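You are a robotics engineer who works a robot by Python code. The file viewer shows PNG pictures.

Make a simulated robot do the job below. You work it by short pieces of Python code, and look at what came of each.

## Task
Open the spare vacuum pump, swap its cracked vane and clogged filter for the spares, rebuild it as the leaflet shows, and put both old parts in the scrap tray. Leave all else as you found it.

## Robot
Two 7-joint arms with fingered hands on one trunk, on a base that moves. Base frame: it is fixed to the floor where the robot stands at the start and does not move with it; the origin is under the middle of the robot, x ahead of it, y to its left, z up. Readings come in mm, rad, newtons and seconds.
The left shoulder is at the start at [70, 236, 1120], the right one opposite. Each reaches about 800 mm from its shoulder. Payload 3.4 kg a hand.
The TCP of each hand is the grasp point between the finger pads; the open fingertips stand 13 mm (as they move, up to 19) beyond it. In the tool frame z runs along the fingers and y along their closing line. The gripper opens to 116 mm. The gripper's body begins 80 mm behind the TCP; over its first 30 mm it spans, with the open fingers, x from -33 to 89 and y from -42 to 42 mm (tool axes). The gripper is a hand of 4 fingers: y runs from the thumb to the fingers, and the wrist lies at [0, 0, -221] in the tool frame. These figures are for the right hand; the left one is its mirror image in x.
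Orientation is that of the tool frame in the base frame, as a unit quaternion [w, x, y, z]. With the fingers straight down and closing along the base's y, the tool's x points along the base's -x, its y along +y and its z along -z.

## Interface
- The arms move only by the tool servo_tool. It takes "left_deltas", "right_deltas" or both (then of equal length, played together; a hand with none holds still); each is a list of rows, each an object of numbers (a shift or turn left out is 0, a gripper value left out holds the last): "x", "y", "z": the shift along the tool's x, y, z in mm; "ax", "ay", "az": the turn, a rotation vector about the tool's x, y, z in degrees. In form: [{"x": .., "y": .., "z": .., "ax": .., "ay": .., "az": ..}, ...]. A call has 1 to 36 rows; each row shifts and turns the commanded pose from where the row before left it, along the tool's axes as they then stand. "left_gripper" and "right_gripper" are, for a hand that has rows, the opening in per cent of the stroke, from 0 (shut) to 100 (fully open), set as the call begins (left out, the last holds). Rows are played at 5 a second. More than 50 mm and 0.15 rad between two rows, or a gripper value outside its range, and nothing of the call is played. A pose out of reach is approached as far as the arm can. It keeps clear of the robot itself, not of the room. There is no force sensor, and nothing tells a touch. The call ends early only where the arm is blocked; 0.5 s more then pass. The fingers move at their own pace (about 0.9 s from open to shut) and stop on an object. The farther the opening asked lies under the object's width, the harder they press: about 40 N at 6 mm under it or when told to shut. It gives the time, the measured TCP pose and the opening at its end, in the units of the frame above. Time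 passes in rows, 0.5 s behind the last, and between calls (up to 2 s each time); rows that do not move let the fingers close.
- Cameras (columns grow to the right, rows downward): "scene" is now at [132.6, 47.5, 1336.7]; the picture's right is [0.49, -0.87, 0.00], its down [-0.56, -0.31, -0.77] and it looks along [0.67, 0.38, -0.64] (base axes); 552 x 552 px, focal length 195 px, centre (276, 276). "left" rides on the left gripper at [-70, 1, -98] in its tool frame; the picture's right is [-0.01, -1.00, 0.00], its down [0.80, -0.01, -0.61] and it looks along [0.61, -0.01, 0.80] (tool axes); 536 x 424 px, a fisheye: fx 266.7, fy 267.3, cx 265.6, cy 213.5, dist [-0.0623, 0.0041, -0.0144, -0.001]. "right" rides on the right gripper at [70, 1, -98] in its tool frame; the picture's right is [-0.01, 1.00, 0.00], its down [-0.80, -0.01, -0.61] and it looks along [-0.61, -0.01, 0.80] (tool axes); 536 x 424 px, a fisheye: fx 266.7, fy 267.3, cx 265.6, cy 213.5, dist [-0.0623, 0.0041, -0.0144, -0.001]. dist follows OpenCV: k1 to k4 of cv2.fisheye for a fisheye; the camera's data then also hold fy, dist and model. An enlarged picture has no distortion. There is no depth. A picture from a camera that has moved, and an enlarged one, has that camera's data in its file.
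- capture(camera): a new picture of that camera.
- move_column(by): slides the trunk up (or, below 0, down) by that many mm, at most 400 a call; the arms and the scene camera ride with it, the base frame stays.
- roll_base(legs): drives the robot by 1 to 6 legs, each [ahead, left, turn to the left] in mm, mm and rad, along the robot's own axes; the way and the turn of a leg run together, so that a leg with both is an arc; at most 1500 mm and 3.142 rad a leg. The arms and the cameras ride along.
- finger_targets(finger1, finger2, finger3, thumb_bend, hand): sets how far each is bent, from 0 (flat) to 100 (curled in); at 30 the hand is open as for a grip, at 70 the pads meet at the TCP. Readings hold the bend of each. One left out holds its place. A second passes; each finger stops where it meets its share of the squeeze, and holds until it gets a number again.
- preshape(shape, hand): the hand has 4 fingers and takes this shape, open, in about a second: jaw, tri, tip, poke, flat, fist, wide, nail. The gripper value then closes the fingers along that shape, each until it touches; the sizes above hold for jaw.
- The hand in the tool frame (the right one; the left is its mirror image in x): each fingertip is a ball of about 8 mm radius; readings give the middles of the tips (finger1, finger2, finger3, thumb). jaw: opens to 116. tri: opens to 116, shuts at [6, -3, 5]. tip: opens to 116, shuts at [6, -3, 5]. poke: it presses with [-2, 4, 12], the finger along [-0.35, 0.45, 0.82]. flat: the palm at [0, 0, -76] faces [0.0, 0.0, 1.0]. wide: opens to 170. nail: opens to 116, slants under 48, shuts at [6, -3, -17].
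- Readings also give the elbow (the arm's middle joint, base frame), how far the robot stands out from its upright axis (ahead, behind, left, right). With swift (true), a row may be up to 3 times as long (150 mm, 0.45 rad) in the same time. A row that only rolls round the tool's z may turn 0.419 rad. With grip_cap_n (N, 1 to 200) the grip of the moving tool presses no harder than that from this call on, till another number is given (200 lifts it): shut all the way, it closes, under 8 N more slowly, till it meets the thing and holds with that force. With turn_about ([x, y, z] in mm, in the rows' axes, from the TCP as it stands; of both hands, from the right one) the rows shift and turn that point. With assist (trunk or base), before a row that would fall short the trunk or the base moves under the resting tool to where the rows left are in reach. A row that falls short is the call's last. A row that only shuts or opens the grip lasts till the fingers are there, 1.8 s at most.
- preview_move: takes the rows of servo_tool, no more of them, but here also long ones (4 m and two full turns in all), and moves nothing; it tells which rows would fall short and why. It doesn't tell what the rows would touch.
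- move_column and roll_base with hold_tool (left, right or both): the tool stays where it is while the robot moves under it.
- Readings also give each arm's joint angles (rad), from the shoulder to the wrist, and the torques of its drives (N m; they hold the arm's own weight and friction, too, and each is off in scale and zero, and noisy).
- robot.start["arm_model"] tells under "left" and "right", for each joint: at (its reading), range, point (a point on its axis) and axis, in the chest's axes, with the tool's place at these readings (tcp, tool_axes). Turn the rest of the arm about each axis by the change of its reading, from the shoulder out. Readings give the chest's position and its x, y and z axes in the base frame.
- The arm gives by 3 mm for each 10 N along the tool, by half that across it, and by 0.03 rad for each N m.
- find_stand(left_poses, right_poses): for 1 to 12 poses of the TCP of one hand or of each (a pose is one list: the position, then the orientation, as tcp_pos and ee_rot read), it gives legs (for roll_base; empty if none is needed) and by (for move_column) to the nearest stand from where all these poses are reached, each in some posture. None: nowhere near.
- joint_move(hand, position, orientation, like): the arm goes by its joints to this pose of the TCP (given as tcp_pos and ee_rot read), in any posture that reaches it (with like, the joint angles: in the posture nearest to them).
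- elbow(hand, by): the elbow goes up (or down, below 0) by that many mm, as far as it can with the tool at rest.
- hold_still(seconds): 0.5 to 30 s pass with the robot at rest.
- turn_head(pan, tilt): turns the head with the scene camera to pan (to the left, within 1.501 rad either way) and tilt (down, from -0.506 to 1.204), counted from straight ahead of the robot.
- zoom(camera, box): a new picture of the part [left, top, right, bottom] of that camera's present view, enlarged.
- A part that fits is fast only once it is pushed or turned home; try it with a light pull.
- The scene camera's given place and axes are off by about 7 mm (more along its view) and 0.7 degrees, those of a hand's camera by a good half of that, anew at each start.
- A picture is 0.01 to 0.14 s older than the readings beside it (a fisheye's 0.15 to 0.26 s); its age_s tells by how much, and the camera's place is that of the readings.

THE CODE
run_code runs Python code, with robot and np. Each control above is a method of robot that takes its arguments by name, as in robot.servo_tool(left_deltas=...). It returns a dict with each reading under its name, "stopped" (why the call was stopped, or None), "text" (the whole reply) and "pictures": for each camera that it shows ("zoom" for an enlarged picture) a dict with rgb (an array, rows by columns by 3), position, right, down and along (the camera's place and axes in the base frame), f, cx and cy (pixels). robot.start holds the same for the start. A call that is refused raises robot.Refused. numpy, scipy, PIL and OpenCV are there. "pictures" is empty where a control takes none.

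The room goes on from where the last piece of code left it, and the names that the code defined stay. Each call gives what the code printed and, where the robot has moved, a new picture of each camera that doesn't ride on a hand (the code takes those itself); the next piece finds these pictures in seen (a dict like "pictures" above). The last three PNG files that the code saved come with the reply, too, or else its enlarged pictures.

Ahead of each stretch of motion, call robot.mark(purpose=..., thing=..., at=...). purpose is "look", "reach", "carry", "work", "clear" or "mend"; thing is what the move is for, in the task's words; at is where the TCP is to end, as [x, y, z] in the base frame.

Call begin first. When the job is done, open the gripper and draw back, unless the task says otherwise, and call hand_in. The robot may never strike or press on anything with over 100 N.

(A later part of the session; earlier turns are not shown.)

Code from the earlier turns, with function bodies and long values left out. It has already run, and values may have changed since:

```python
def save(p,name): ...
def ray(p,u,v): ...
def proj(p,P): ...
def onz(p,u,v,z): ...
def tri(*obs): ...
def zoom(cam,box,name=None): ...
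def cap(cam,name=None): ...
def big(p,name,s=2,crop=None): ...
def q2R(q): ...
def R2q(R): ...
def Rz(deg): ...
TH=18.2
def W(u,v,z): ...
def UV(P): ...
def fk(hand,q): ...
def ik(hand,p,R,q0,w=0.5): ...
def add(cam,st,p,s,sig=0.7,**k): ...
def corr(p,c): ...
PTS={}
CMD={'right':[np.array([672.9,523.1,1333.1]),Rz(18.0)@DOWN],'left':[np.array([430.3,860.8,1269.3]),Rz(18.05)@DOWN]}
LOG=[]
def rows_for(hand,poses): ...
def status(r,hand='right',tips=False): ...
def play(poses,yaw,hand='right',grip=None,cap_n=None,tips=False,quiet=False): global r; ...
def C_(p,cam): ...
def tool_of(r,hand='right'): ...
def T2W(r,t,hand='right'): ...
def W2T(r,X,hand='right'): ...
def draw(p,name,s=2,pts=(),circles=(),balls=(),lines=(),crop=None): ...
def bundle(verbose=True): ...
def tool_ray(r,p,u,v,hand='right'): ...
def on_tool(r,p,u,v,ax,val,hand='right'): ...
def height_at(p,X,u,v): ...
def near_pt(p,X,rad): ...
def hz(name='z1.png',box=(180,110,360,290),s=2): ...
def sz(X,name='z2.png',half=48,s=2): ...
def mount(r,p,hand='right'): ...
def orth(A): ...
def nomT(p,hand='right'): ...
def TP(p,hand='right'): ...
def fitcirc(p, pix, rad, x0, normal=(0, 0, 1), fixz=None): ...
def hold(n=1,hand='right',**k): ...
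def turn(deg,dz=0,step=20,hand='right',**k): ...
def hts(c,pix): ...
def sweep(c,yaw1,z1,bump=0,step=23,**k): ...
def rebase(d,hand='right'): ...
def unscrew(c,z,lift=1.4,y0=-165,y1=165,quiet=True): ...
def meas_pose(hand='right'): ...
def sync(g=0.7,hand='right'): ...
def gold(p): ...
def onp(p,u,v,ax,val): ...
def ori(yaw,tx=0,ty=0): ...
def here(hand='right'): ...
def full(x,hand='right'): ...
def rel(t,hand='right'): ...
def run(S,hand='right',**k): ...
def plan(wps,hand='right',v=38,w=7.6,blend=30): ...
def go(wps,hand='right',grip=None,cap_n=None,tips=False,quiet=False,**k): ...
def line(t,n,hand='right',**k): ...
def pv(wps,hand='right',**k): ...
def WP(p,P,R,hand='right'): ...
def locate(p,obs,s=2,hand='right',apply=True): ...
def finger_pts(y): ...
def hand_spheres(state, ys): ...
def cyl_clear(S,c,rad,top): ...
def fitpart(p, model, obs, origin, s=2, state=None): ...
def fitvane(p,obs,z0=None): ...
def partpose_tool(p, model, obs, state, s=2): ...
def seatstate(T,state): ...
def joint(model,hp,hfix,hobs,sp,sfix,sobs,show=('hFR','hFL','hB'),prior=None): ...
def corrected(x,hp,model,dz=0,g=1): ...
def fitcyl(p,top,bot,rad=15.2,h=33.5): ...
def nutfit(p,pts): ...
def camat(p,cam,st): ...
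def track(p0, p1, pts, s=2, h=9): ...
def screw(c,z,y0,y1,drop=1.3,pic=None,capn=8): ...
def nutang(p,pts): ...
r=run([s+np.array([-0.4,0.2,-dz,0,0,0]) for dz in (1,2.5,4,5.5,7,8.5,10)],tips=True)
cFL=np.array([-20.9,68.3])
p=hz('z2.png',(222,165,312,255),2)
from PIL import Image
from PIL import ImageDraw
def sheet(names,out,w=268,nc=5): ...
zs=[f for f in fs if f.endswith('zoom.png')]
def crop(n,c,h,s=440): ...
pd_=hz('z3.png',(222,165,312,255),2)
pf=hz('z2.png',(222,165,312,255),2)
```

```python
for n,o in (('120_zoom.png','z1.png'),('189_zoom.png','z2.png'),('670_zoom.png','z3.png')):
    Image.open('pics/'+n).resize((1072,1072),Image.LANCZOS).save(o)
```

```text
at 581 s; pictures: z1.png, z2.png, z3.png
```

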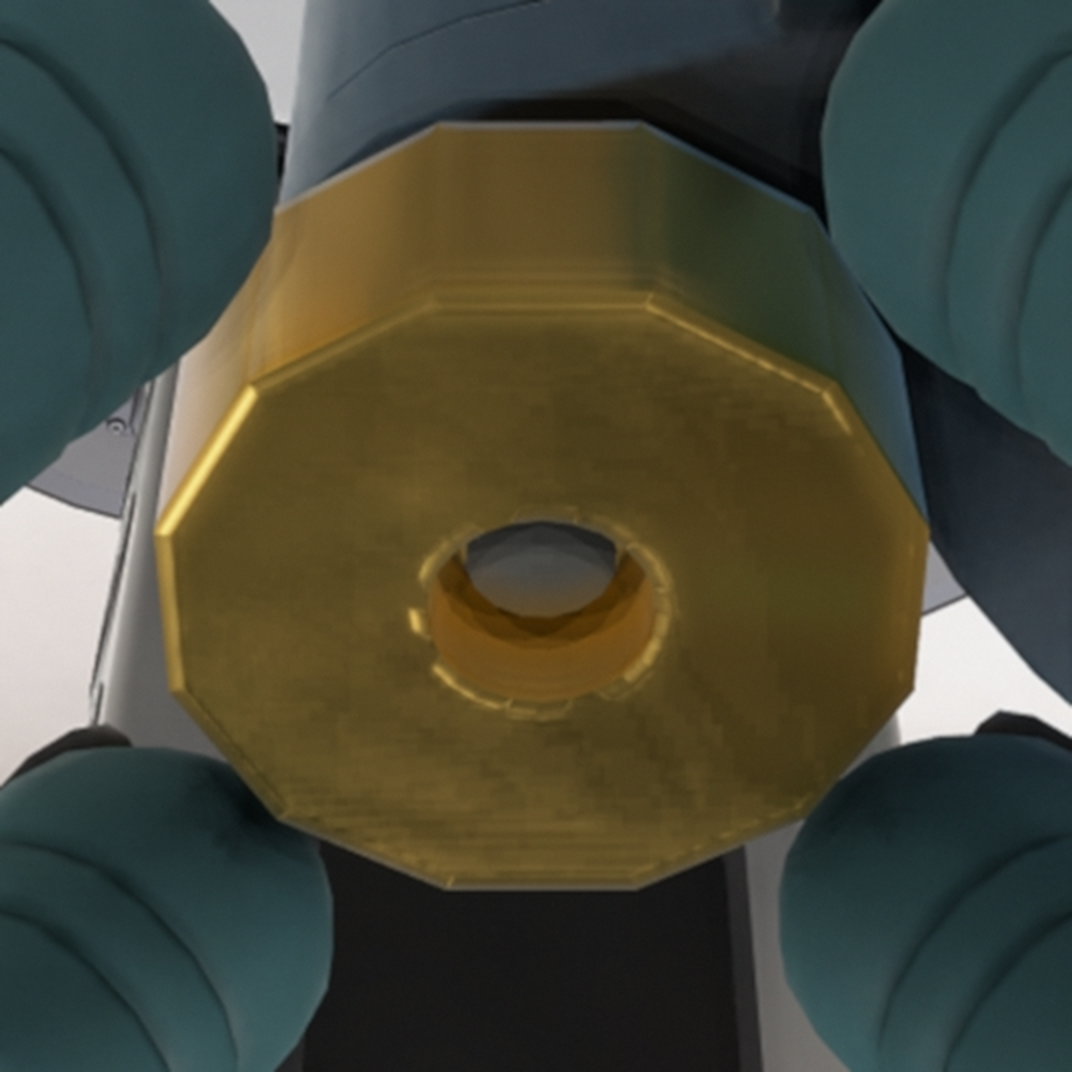

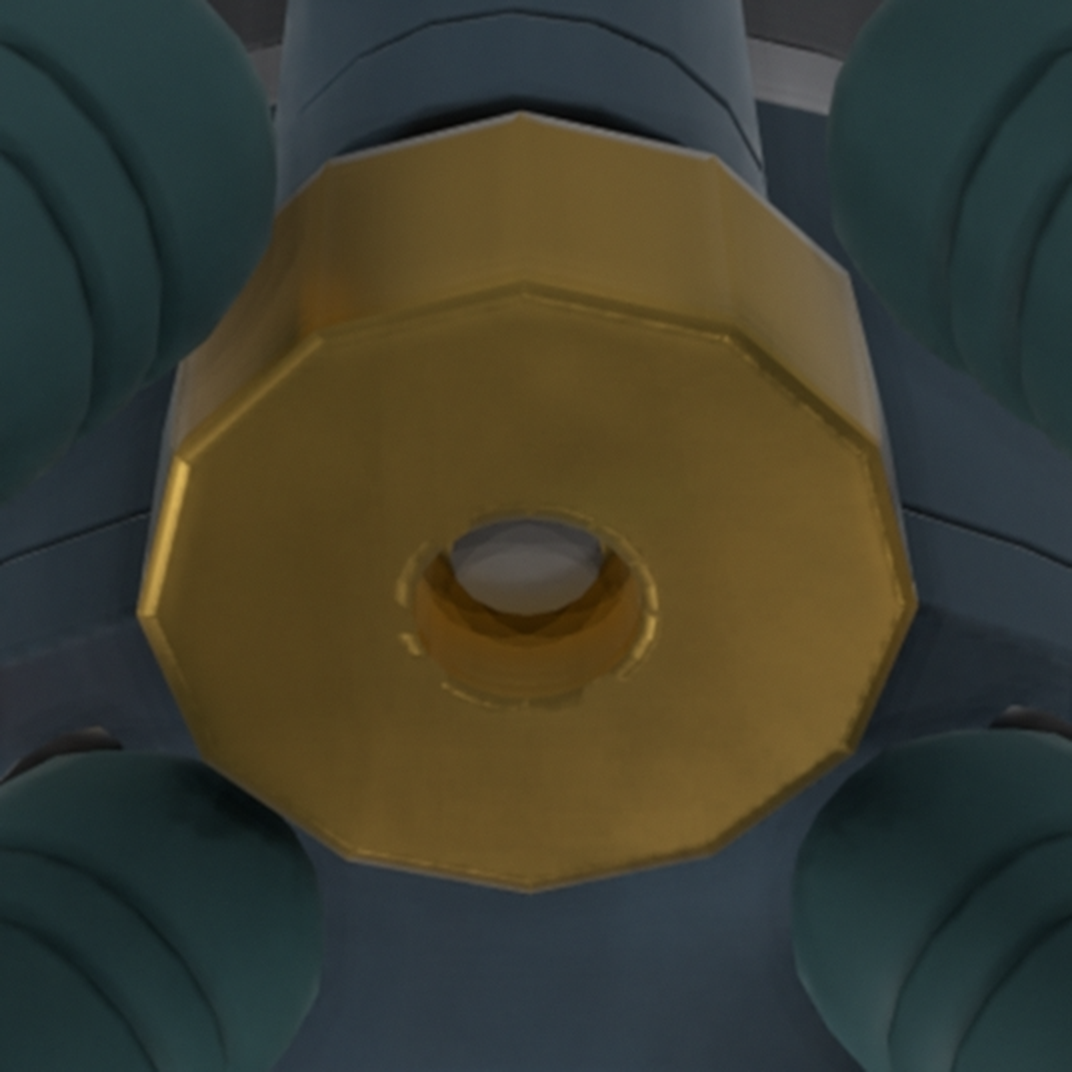

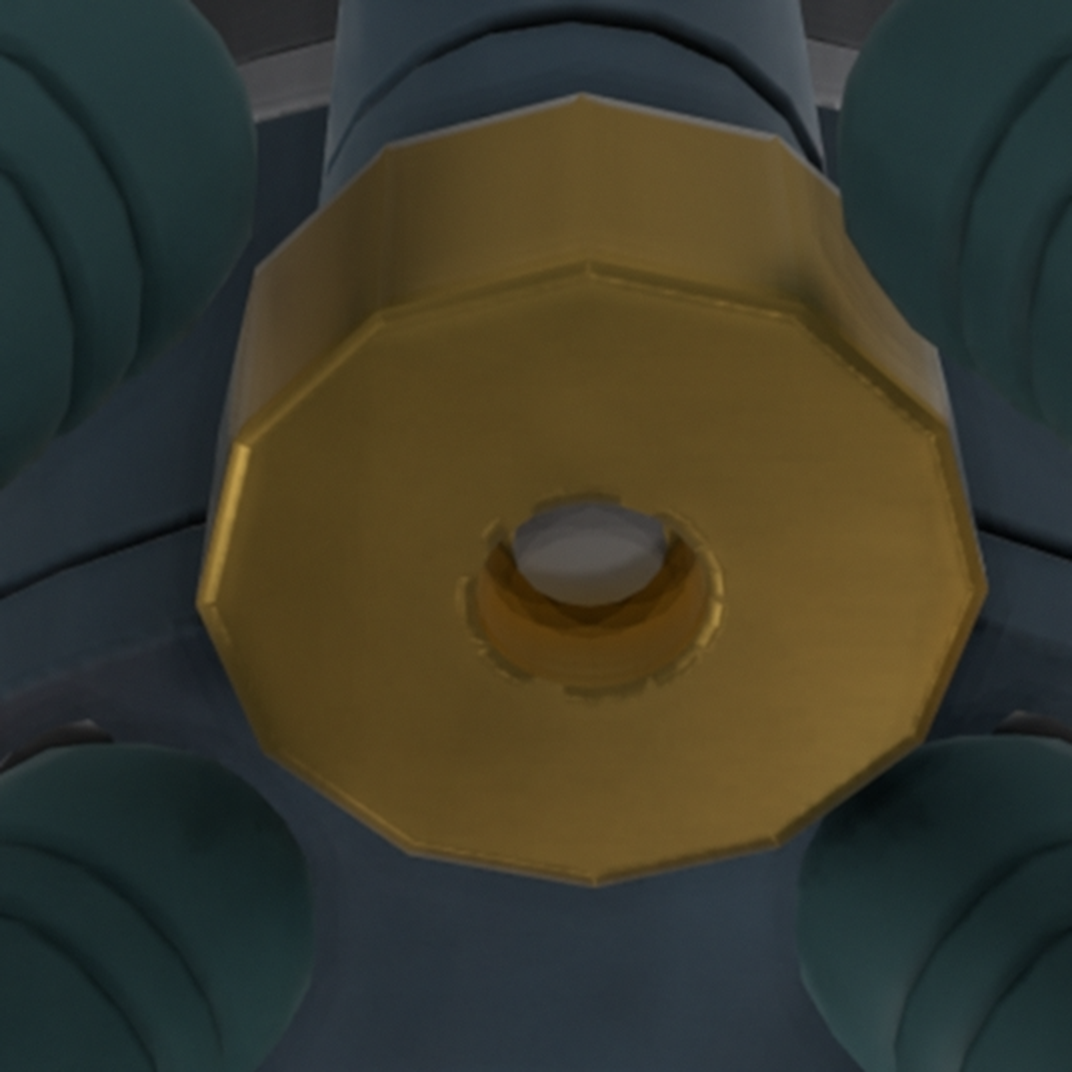

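```python
Pm,Rm=meas_pose(); print(UV(Pm),here())
CMD['right'][0]=CMD['right'][0]+np.array([0,0,-2.2])
robot.mark(purpose='reach',thing='front-right nut',at=W(-9.3,-268.8,757).tolist())
S=plan([(-21,68.3,1066,-132),(-18,-150,1066,-65),(-9.3,-268.8,900,-10),(-9.3,-268.8,785,15)],blend=[22,60,60],w=8.0)
print(np.round(S[:,:4],0))
```

```text
[ -21.5   67.9 1008.6] [ -20.9   68.3 1011.5 -132.     0.     0. ]
[[ -21.   68. 1024. -132.]
 [ -21.   67. 1053. -132.]
 [ -21.   43. 1066. -124.]
 [ -20.   18. 1066. -117.]
 [ -20.   -7. 1066. -109.]
 [ -20.  -32. 1066. -101.]
 [ -19.  -58. 1066.  -93.]
 [ -19.  -83. 1066.  -86.]
 [ -19. -108. 1065.  -78.]
 [ -18. -131. 1059.  -70.]
 [ -17. -152. 1049.  -62.]
 [ -16. -172. 1033.  -55.]
 [ -15. -189. 1011.  -47.]
 [ -14. -206.  988.  -39.]
 [ -13. -222.  965.  -31.]
 [ -11. -239.  941.  -24.]
 [ -10. -253.  916.  -16.]
 [ -10. -263.  888.   -8.]
 [  -9. -268.  856.   -0.]
 [  -9. -269.  821.    7.]
 [  -9. -269.  797.   12.]
 [  -9. -269.  785.   15.]]
at 581 s; pictures: none, as the robot has not moved
```

```python
print(here(), r['time'], r['right_grip_width'], len(LOG))
Pm,Rm=meas_pose(); print(UV(Pm))
print(np.round(S[:3],1), np.round(S[-1],1), len(S))
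p=hz('z1.png',(180,110,360,290),1.5)
```

```text
[ -20.9   68.3 1009.3 -132.     0.     0. ] 580.7 19.2 250
[ -21.5   67.9 1008.6]
[[ -20.9   68.3 1024.  -132.     0.     0. ]
 [ -21.    67.  1053.3 -131.6    0.     0. ]
 [ -20.7   43.3 1066.  -124.3    0.     0. ]] [  -9.3 -268.8  785.    15.     0.     0. ] 22
at 581 s; pictures: z1.png
```

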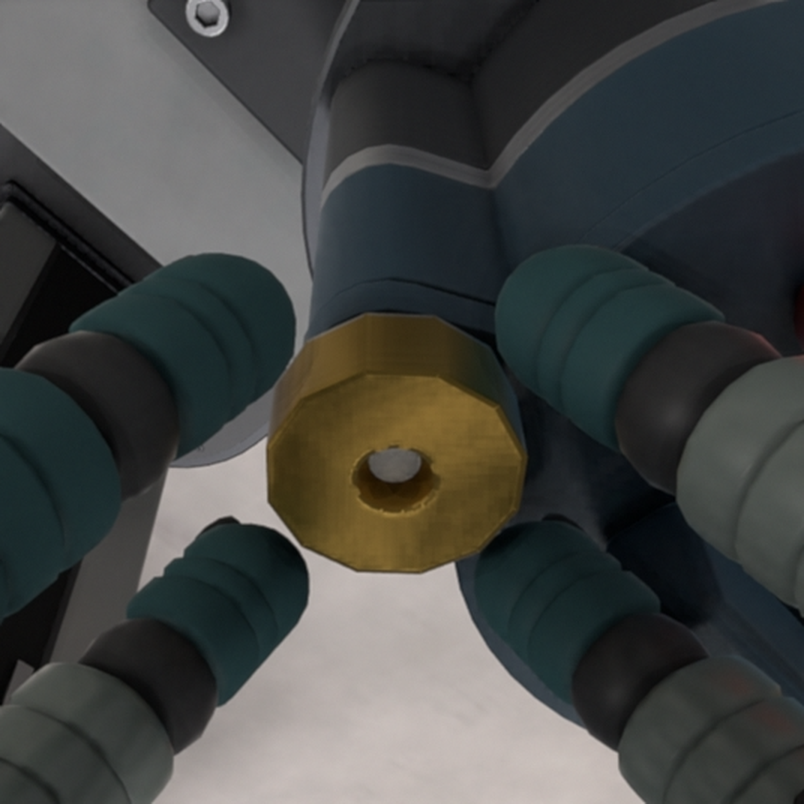

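```python
robot.mark(purpose='reach',thing='front-right nut',at=W(-9.3,-268.8,757).tolist())
run(S)
p=hz('z1.png',(200,110,335,245),2)
```

```text
t 586.4 right cmd [  -9.3 -268.8  785. ] yaw 15.0 meas-cmd [ 1.4 -0.6  0.2] rot [0.11, -0.0, 0.04] w 19.2 stop None
   q [1.323, 0.836, -2.149, 1.777, 1.169, -0.881, -0.696] tq [9.32, -0.11, 4.77, 0.93, -0.12, 0.2, 0.02]
at 586 s; pictures: scene, z1.png
```

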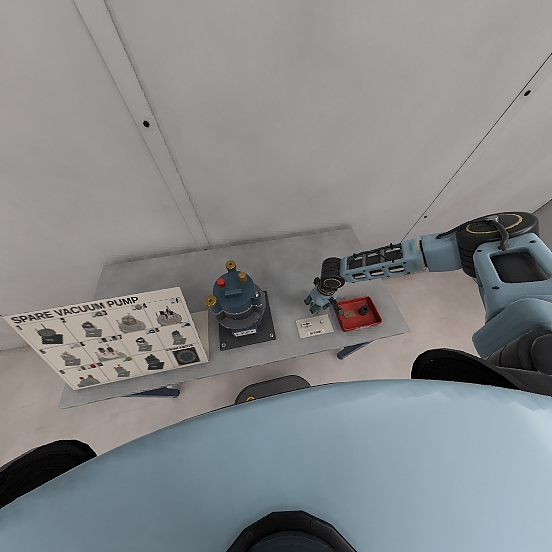

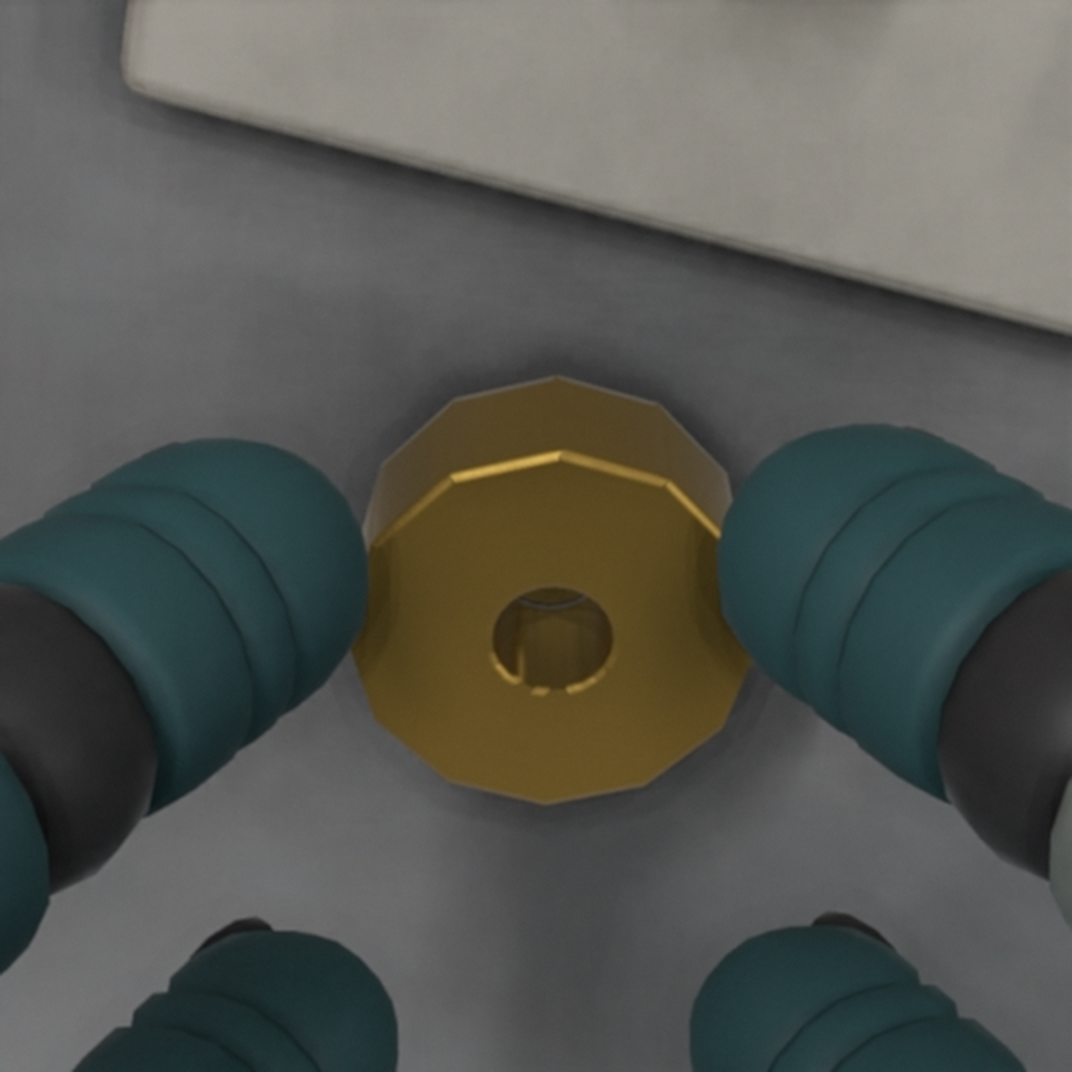

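```python
c=nutfit(p,[(561,451),(669,481),(451,475),(372,545),(377,722),(448,781),(547,804),(648,786),(724,730)])
REF=np.array([0.8,0.2,-3])
d=Rz(-TH)@(CMD['right'][1]@(c-REF)); print(d)
```

```text
nut [-0.5  1.2 26.2] [ 0.  -0.1  0.1  0.   0.  -0.  -0.1  0.1  0.1]
[  1.    1.3 -29.2]
at 586 s; pictures: none, as the robot has not moved
```

```python
go([(-8.6,-267.8,758.3,15)],v=12)
p=hz('z1.png',(200,130,335,265),2)
```

```text
t 587.7 right cmd [  -8.6 -267.8  758.3] yaw 15.0 meas-cmd [ 1.4 -0.2  1.2] rot [0.11, -0.0, 0.04] w 18.9 stop None
   q [1.257, 0.782, -2.145, 1.688, 1.157, -0.834, -0.7] tq [8.77, 0.32, 4.24, 0.09, -0.05, 0.14, -0.1]
at 588 s; pictures: scene, z1.png
```

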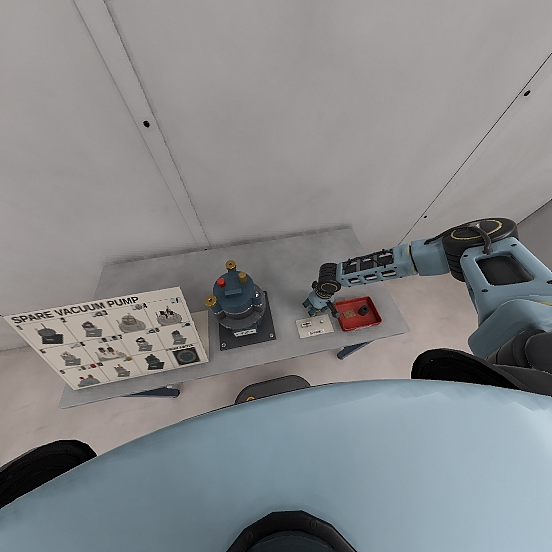

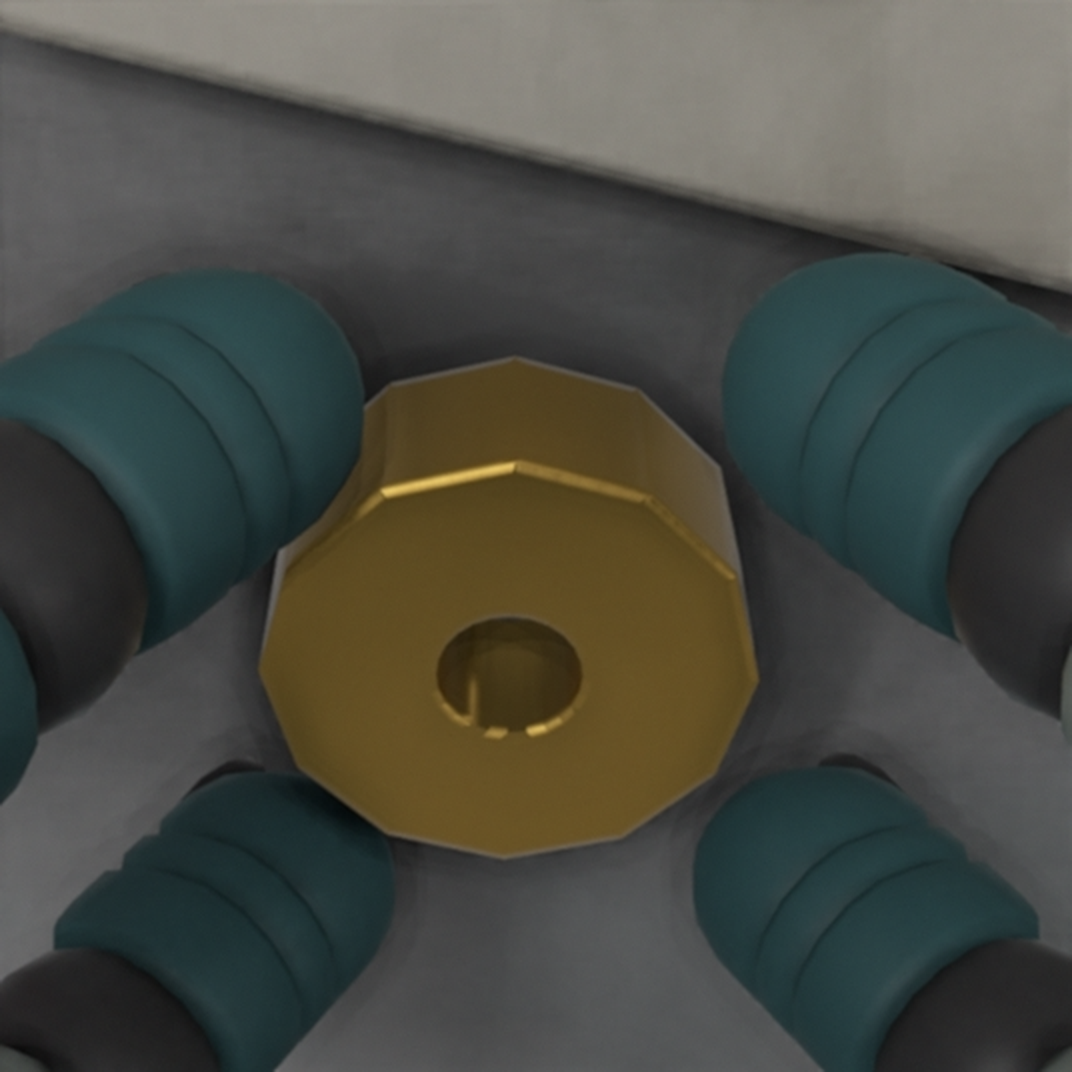

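```python
c=nutfit(p,[(516,461),(648,493),(738,572),(759,682),(717,775),(625,837),(505,859),(385,833),(296,767),(259,668),(284,568),(382,489)])
d=Rz(-TH)@(CMD['right'][1]@(c-REF)); print(d)
```

```text
nut [ 1.7 -1.8  0.3] [-0.   0.   0.1 -0.1  0.1 -0.  -0.  -0.   0.1 -0.1  0.1 -0.1]
[-0.4 -2.2 -3.3]
at 588 s; pictures: none, as the robot has not moved
```

```python
s=here(); t=s.copy(); t[:3]+=np.array([-0.25,-1.4,-2.3])
run([t]*8,grip=3,cap_n=6,tips=True)
p0=hz('z1.png',(200,130,335,265),2)
robot.mark(purpose='carry',thing='front-right nut',at=W(-23.2,-51.6,1012).tolist())
line((t[0],t[1],t[2]+24,15),3,tips=True)
p=hz('z2.png',(200,130,335,265),2)
```

```text
t 589.3 right cmd [  -8.8 -269.2  756. ] yaw 15.0 meas-cmd [0.3 0.7 1.6] rot [0.11, -0.0, 0.04] w 4.6 stop None
   q [1.251, 0.784, -2.147, 1.684, 1.154, -0.829, -0.702] tq [9.27, 1.21, 3.35, 0.26, -0.2, -0.15, -0.08]
   tips [[19.9, 10.8, 2.7], [-19.0, 8.1, 4.1], [-18.3, -7.5, 2.6], [18.9, -7.2, 4.8]] [69.0, 70.0, 71.0, 69.0]
t 590.4 right cmd [  -8.8 -269.2  780. ] yaw 15.0 meas-cmd [ 0.4 -1.2 -0.9] rot [-0.0, -0.11, 0.04] w 4.3 stop None
   q [1.299, 0.833, -2.138, 1.761, 1.157, -0.876, -0.7] tq [10.61, 1.05, 4.75, 0.82, 0.03, 0.07, -0.09]
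   tips [[18.9, 11.0, 3.3], [-19.0, 8.1, 4.1], [-18.3, -7.5, 2.6], [18.9, -8.1, 3.9]] [69.0, 70.0, 71.0, 69.0]
at 590 s; pictures: scene, z1.png, z2.png
```

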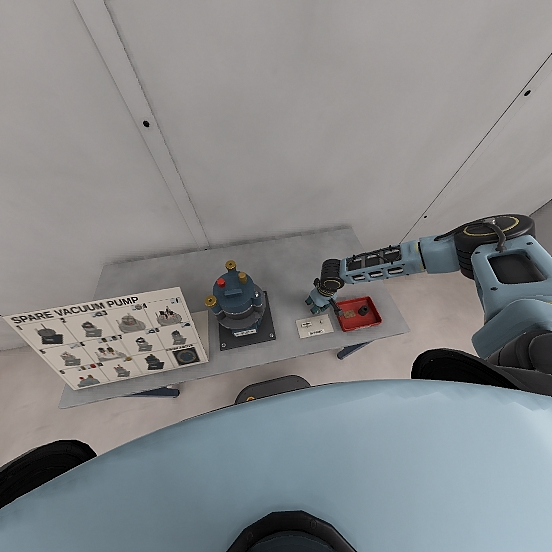

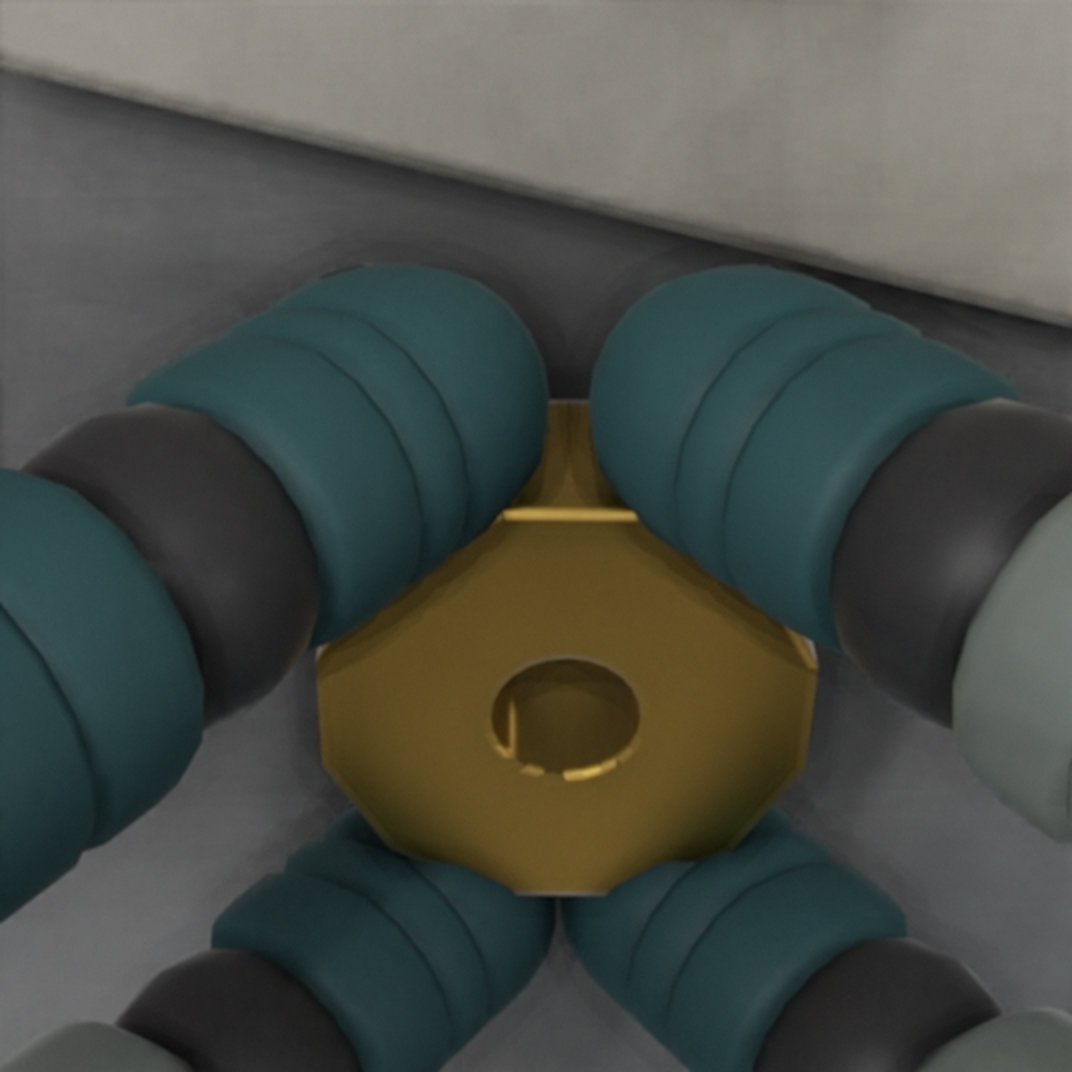

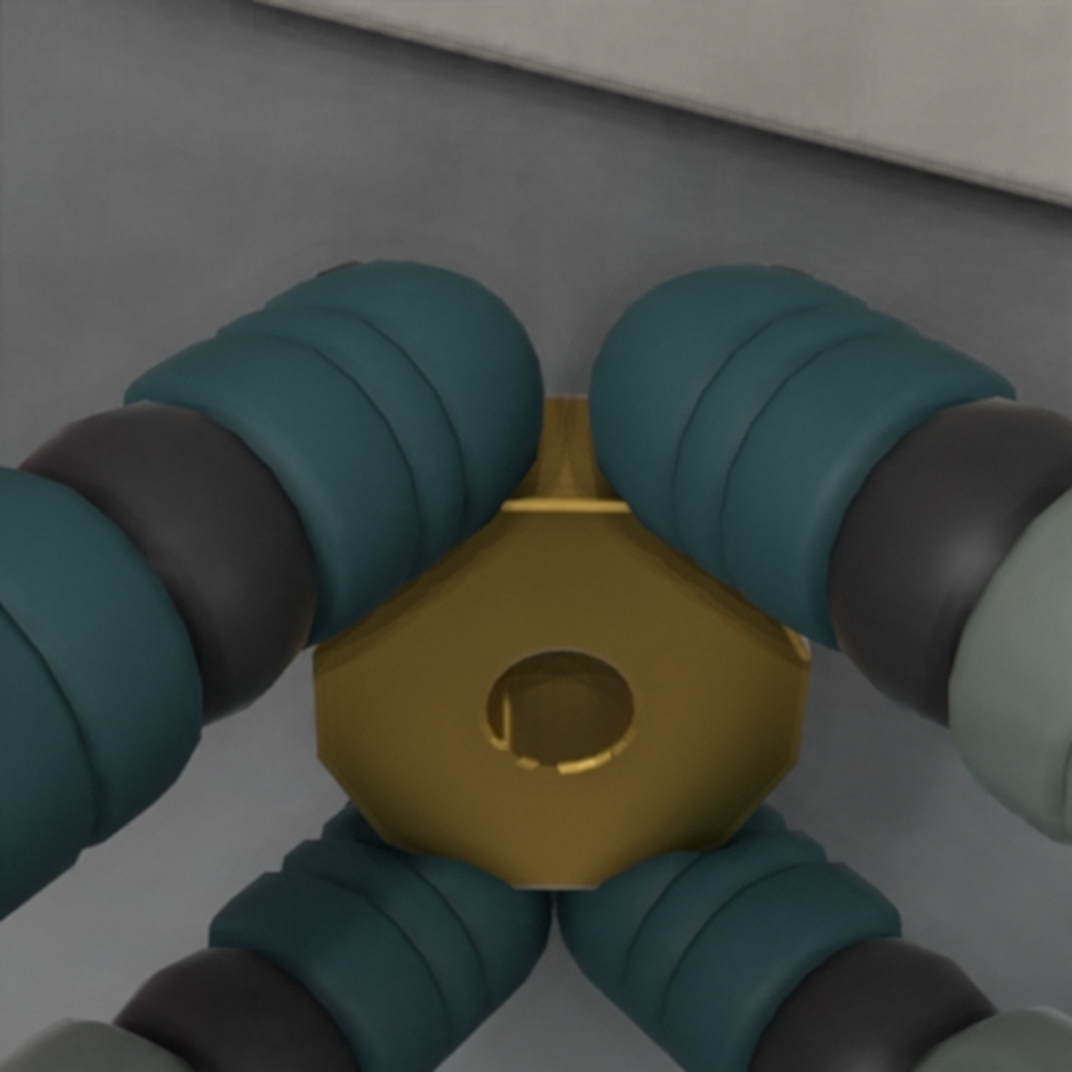

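```python
cn=nutfit(p,[(503,499),(313,651),(317,756),(384,842),(798,761),(812,657),(729,846)])
off=Rz(-TH)@(ori(163)@np.array([cn[0],cn[1],0])); print(off)
tg=np.array([-23.2,-51.6])-off[:2]
S=plan([(-10,-262,880,45),(-18,-150,1056,120),(tg[0],tg[1],1056,163),(tg[0],tg[1],1040,163)],blend=[60,70,12],w=8.0)
print(np.round(S[:,:4],0))
run(S)
line((tg[0],tg[1],1026,163),3,tips=True)
pw=hz('z1.png',(128,20,408,300),2)
p=hz('z2.png',(200,110,335,245),2)
```

```text
nut [ 1.1  1.1 -2.4] [ 0.1 -0.1 -0.1  0.  -0.2 -0.   0.2]
[ 0.8 -1.4  0. ]
[[  -9. -268.  790.   18.]
 [  -9. -267.  811.   24.]
 [ -10. -265.  837.   32.]
 [ -10. -261.  861.   40.]
 [ -11. -254.  883.   48.]
 [ -11. -245.  904.   56.]
 [ -12. -234.  923.   63.]
 [ -13. -223.  942.   71.]
 [ -14. -211.  960.   79.]
 [ -14. -199.  978.   87.]
 [ -15. -188.  997.   95.]
 [ -16. -176. 1014.  103.]
 [ -17. -163. 1028.  110.]
 [ -18. -149. 1040.  118.]
 [ -19. -133. 1049.  126.]
 [ -20. -117. 1054.  134.]
 [ -21. -100. 1056.  142.]
 [ -22.  -82. 1056.  149.]
 [ -23.  -63. 1056.  157.]
 [ -24.  -51. 1052.  163.]
 [ -24.  -50. 1040.  163.]]
t 595.2 right cmd [ -24.   -50.2 1040. ] yaw 163.0 meas-cmd [-0.5  1.5 -1.2] rot [-0.04, 0.25, -0.17] w 5.2 stop None
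   q [1.789, 0.351, -1.81, 1.948, 1.707, -1.344, -2.861] tq [10.79, 0.25, 5.93, -0.94, -0.19, 0.24, -0.01]
t 596.4 right cmd [ -24.   -50.2 1026. ] yaw 163.0 meas-cmd [ 0.2  0.6 -0.7] rot [-0.07, 0.14, -0.17] w 5.2 stop None
   q [1.763, 0.347, -1.831, 1.943, 1.674, -1.325, -2.857] tq [11.13, -1.1, 6.13, -0.99, -0.13, 0.21, -0.04]
   tips [[19.1, 10.6, 3.3], [-18.9, 8.4, 4.3], [-18.3, -7.5, 2.6], [19.0, -6.7, 2.7]] [69.0, 70.0, 71.0, 69.0]
at 596 s; pictures: scene, z1.png, z2.png
```

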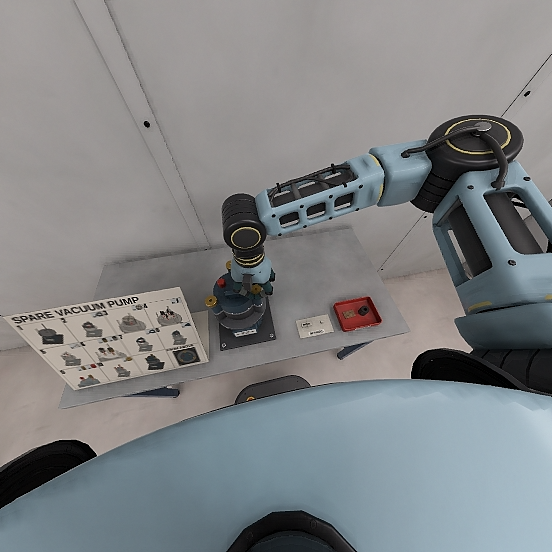

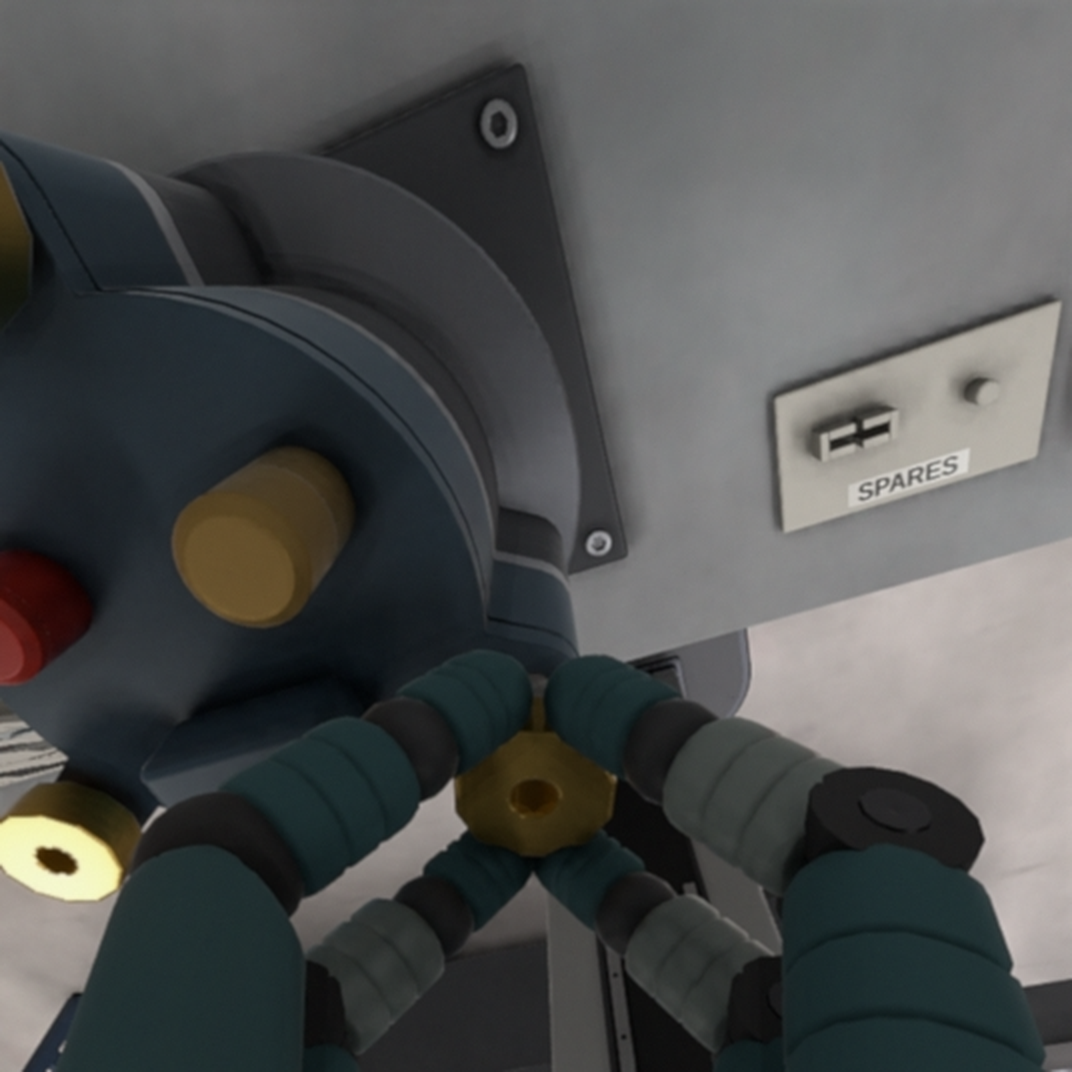

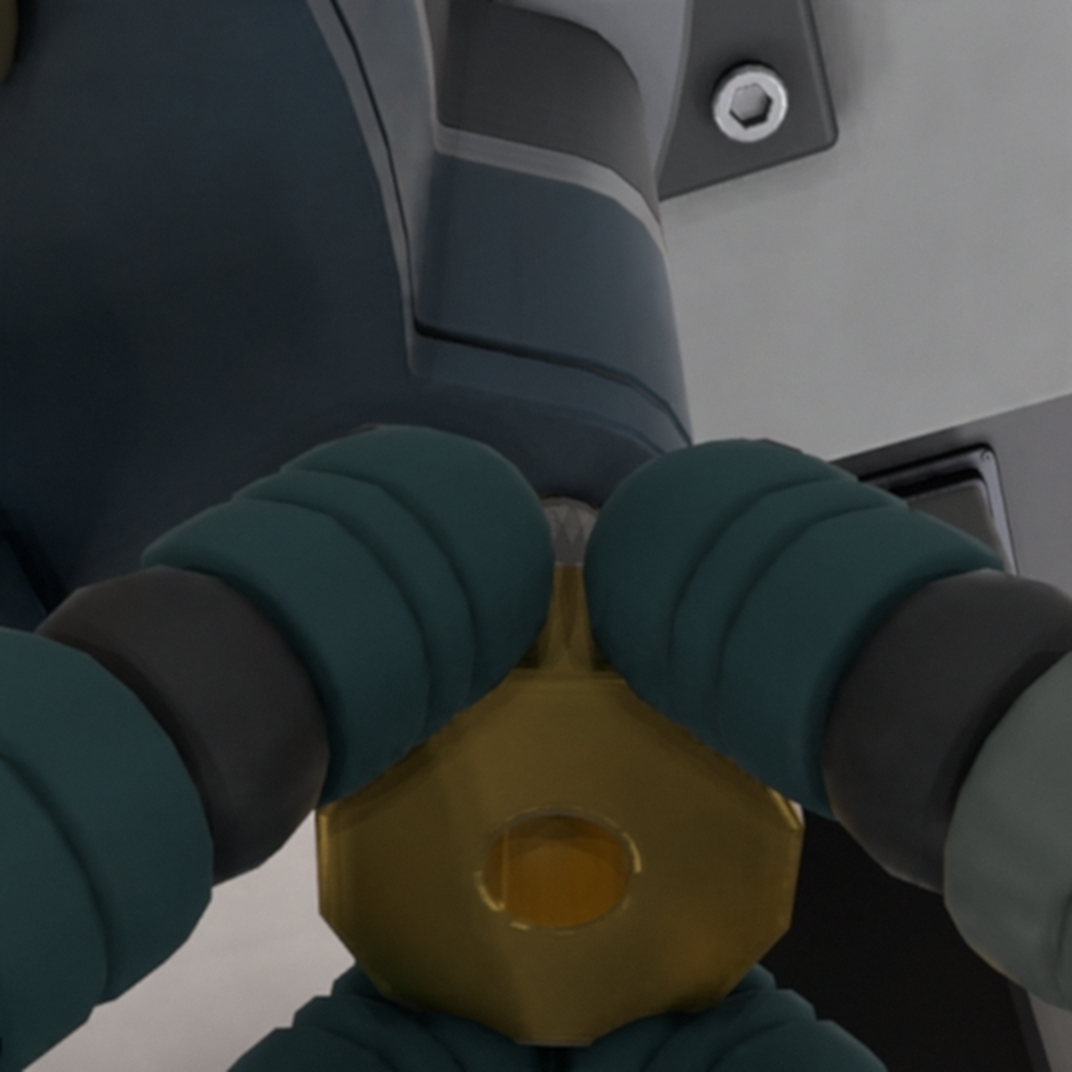

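```python
q,P,R=locate(pw,dict(bBR=(498,123),bFR=(598,543),cBL=(773,394),cFL=(783,533),cBR=(1061,299),cFR=(1038,460),vbrass=(235,566),nFL=(56,859)),apply=False)
cn=nutfit(p,[(512,670),(316,815),(320,912),(385,998),(793,921),(804,824),(722,1003)])
N=P+R@cn; print('nut top',UV(N),'stud',UV(PTS['sFR']),'err',UV(PTS['sFR'])-UV(N))
q2=WP(p,P,R,'right')
s0=UV(PTS['sFR'])
def ring(c,z,rad): return np.array([W(c[0]+rad*np.cos(a),c[1]+rad*np.sin(a),z) for a in np.linspace(0,2*np.pi,48)])
im=Image.fromarray(p['rgb']).resize((1072,1072),Image.LANCZOS); D=ImageDraw.Draw(im)
for z,rad,col in ((1003.9,4,'cyan'),(990.5,4,'lime'),(990.5,13,'lime')):
    D.line([tuple(proj(q2,X)*2) for X in ring(s0,z,rad)],fill=col,width=1)
im.save('z1.png')
pz=hz('z2.png',(240,140,300,200),2)
```

```text
located [ -25.   -50.  1025.4] vs cmd [-1.   0.2 -0.6] vs reading [-1.2 -0.6  0.6] rot [0.24, 0.15, -0.2] res [ 0.3  0.2  0.2 -0.2  0.5  1.7  0.1 -0.9 -0.2  0.5 -1.2 -2.6  1.2 -0.  -1.6  0.8]
nut [ 0.5  1.1 -1.9] [-0.1  0.1 -0.  -0.   0.   0.   0. ]
nut top [ -24.8  -51.2 1027.3] stud [ -23.2  -51.6 1003.9] err [  1.6  -0.4 -23.5]
at 596 s; pictures: z1.png, z2.png
```

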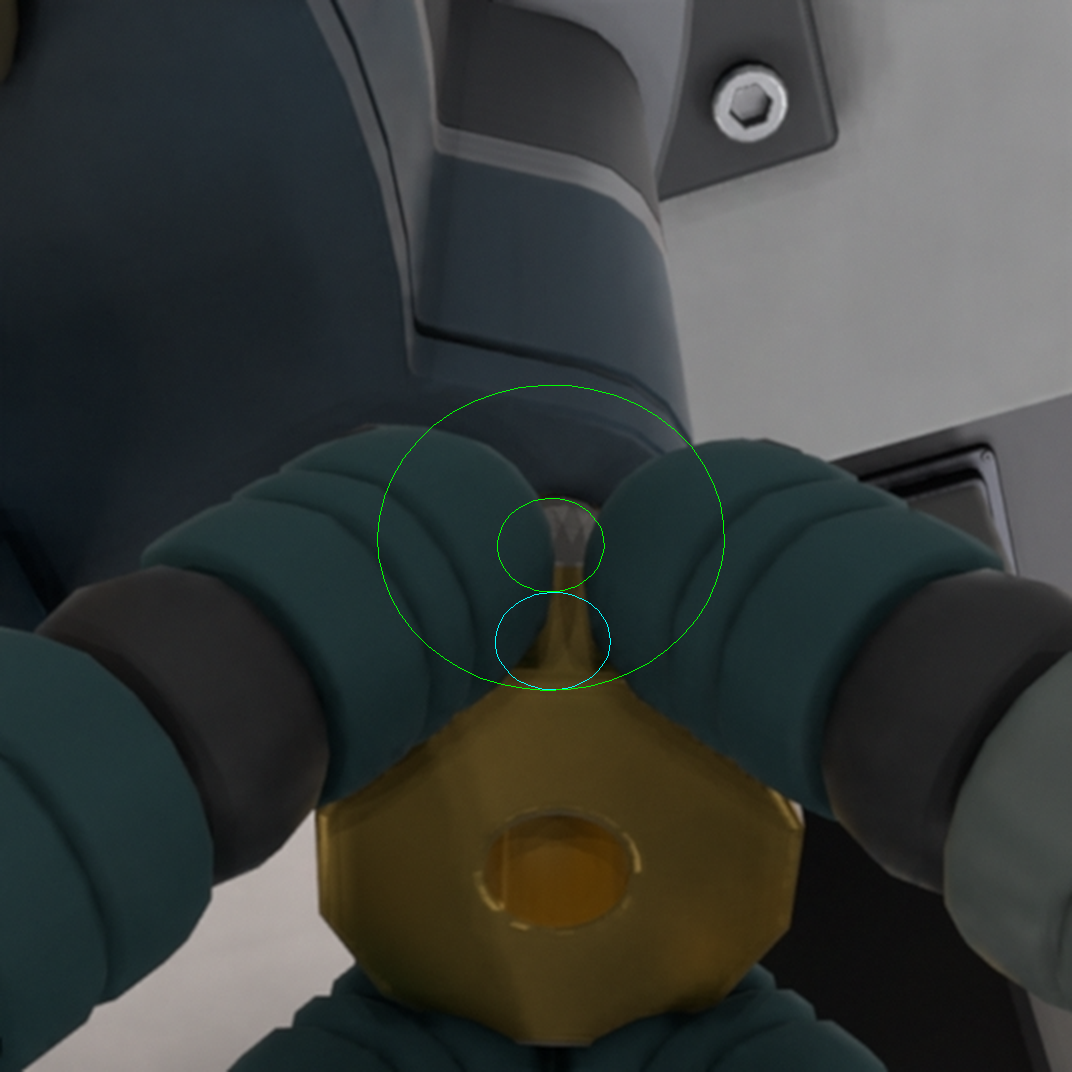

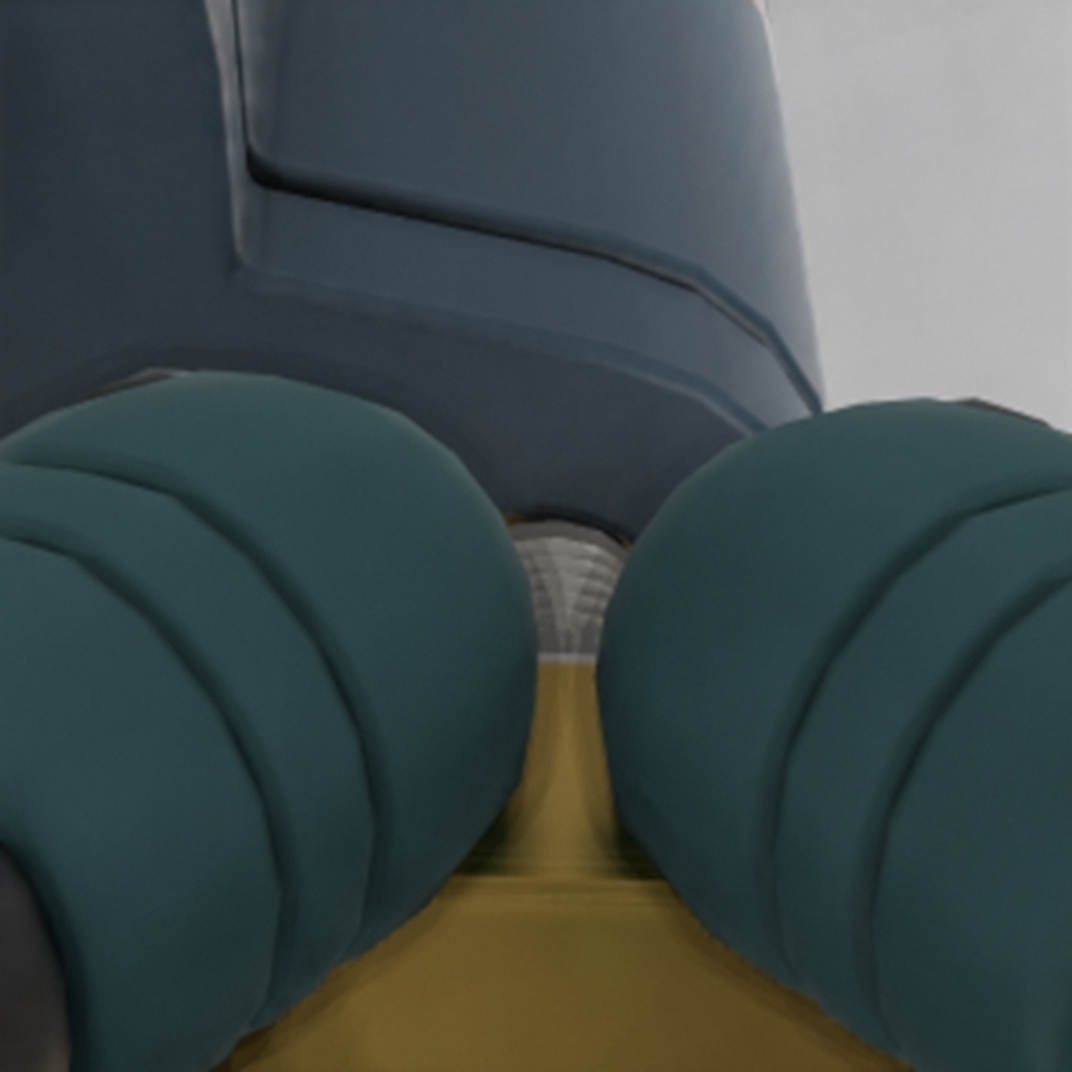

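```python
line((-22.75,-50.5,1023.3,163),2)
pw=hz('z1.png',(128,20,408,300),2)
p=hz('z2.png',(200,110,335,245),2)
```

```text
t 597.1 right cmd [ -22.8  -50.5 1023.3] yaw 163.0 meas-cmd [-0.5  0.3 -0.9] rot [-0.07, 0.14, -0.17] w 5.2 stop None
   q [1.758, 0.349, -1.834, 1.941, 1.669, -1.319, -2.859] tq [10.8, 0.44, 5.64, -0.78, -0.18, 0.23, -0.07]
at 597 s; pictures: scene, z1.png, z2.png
```

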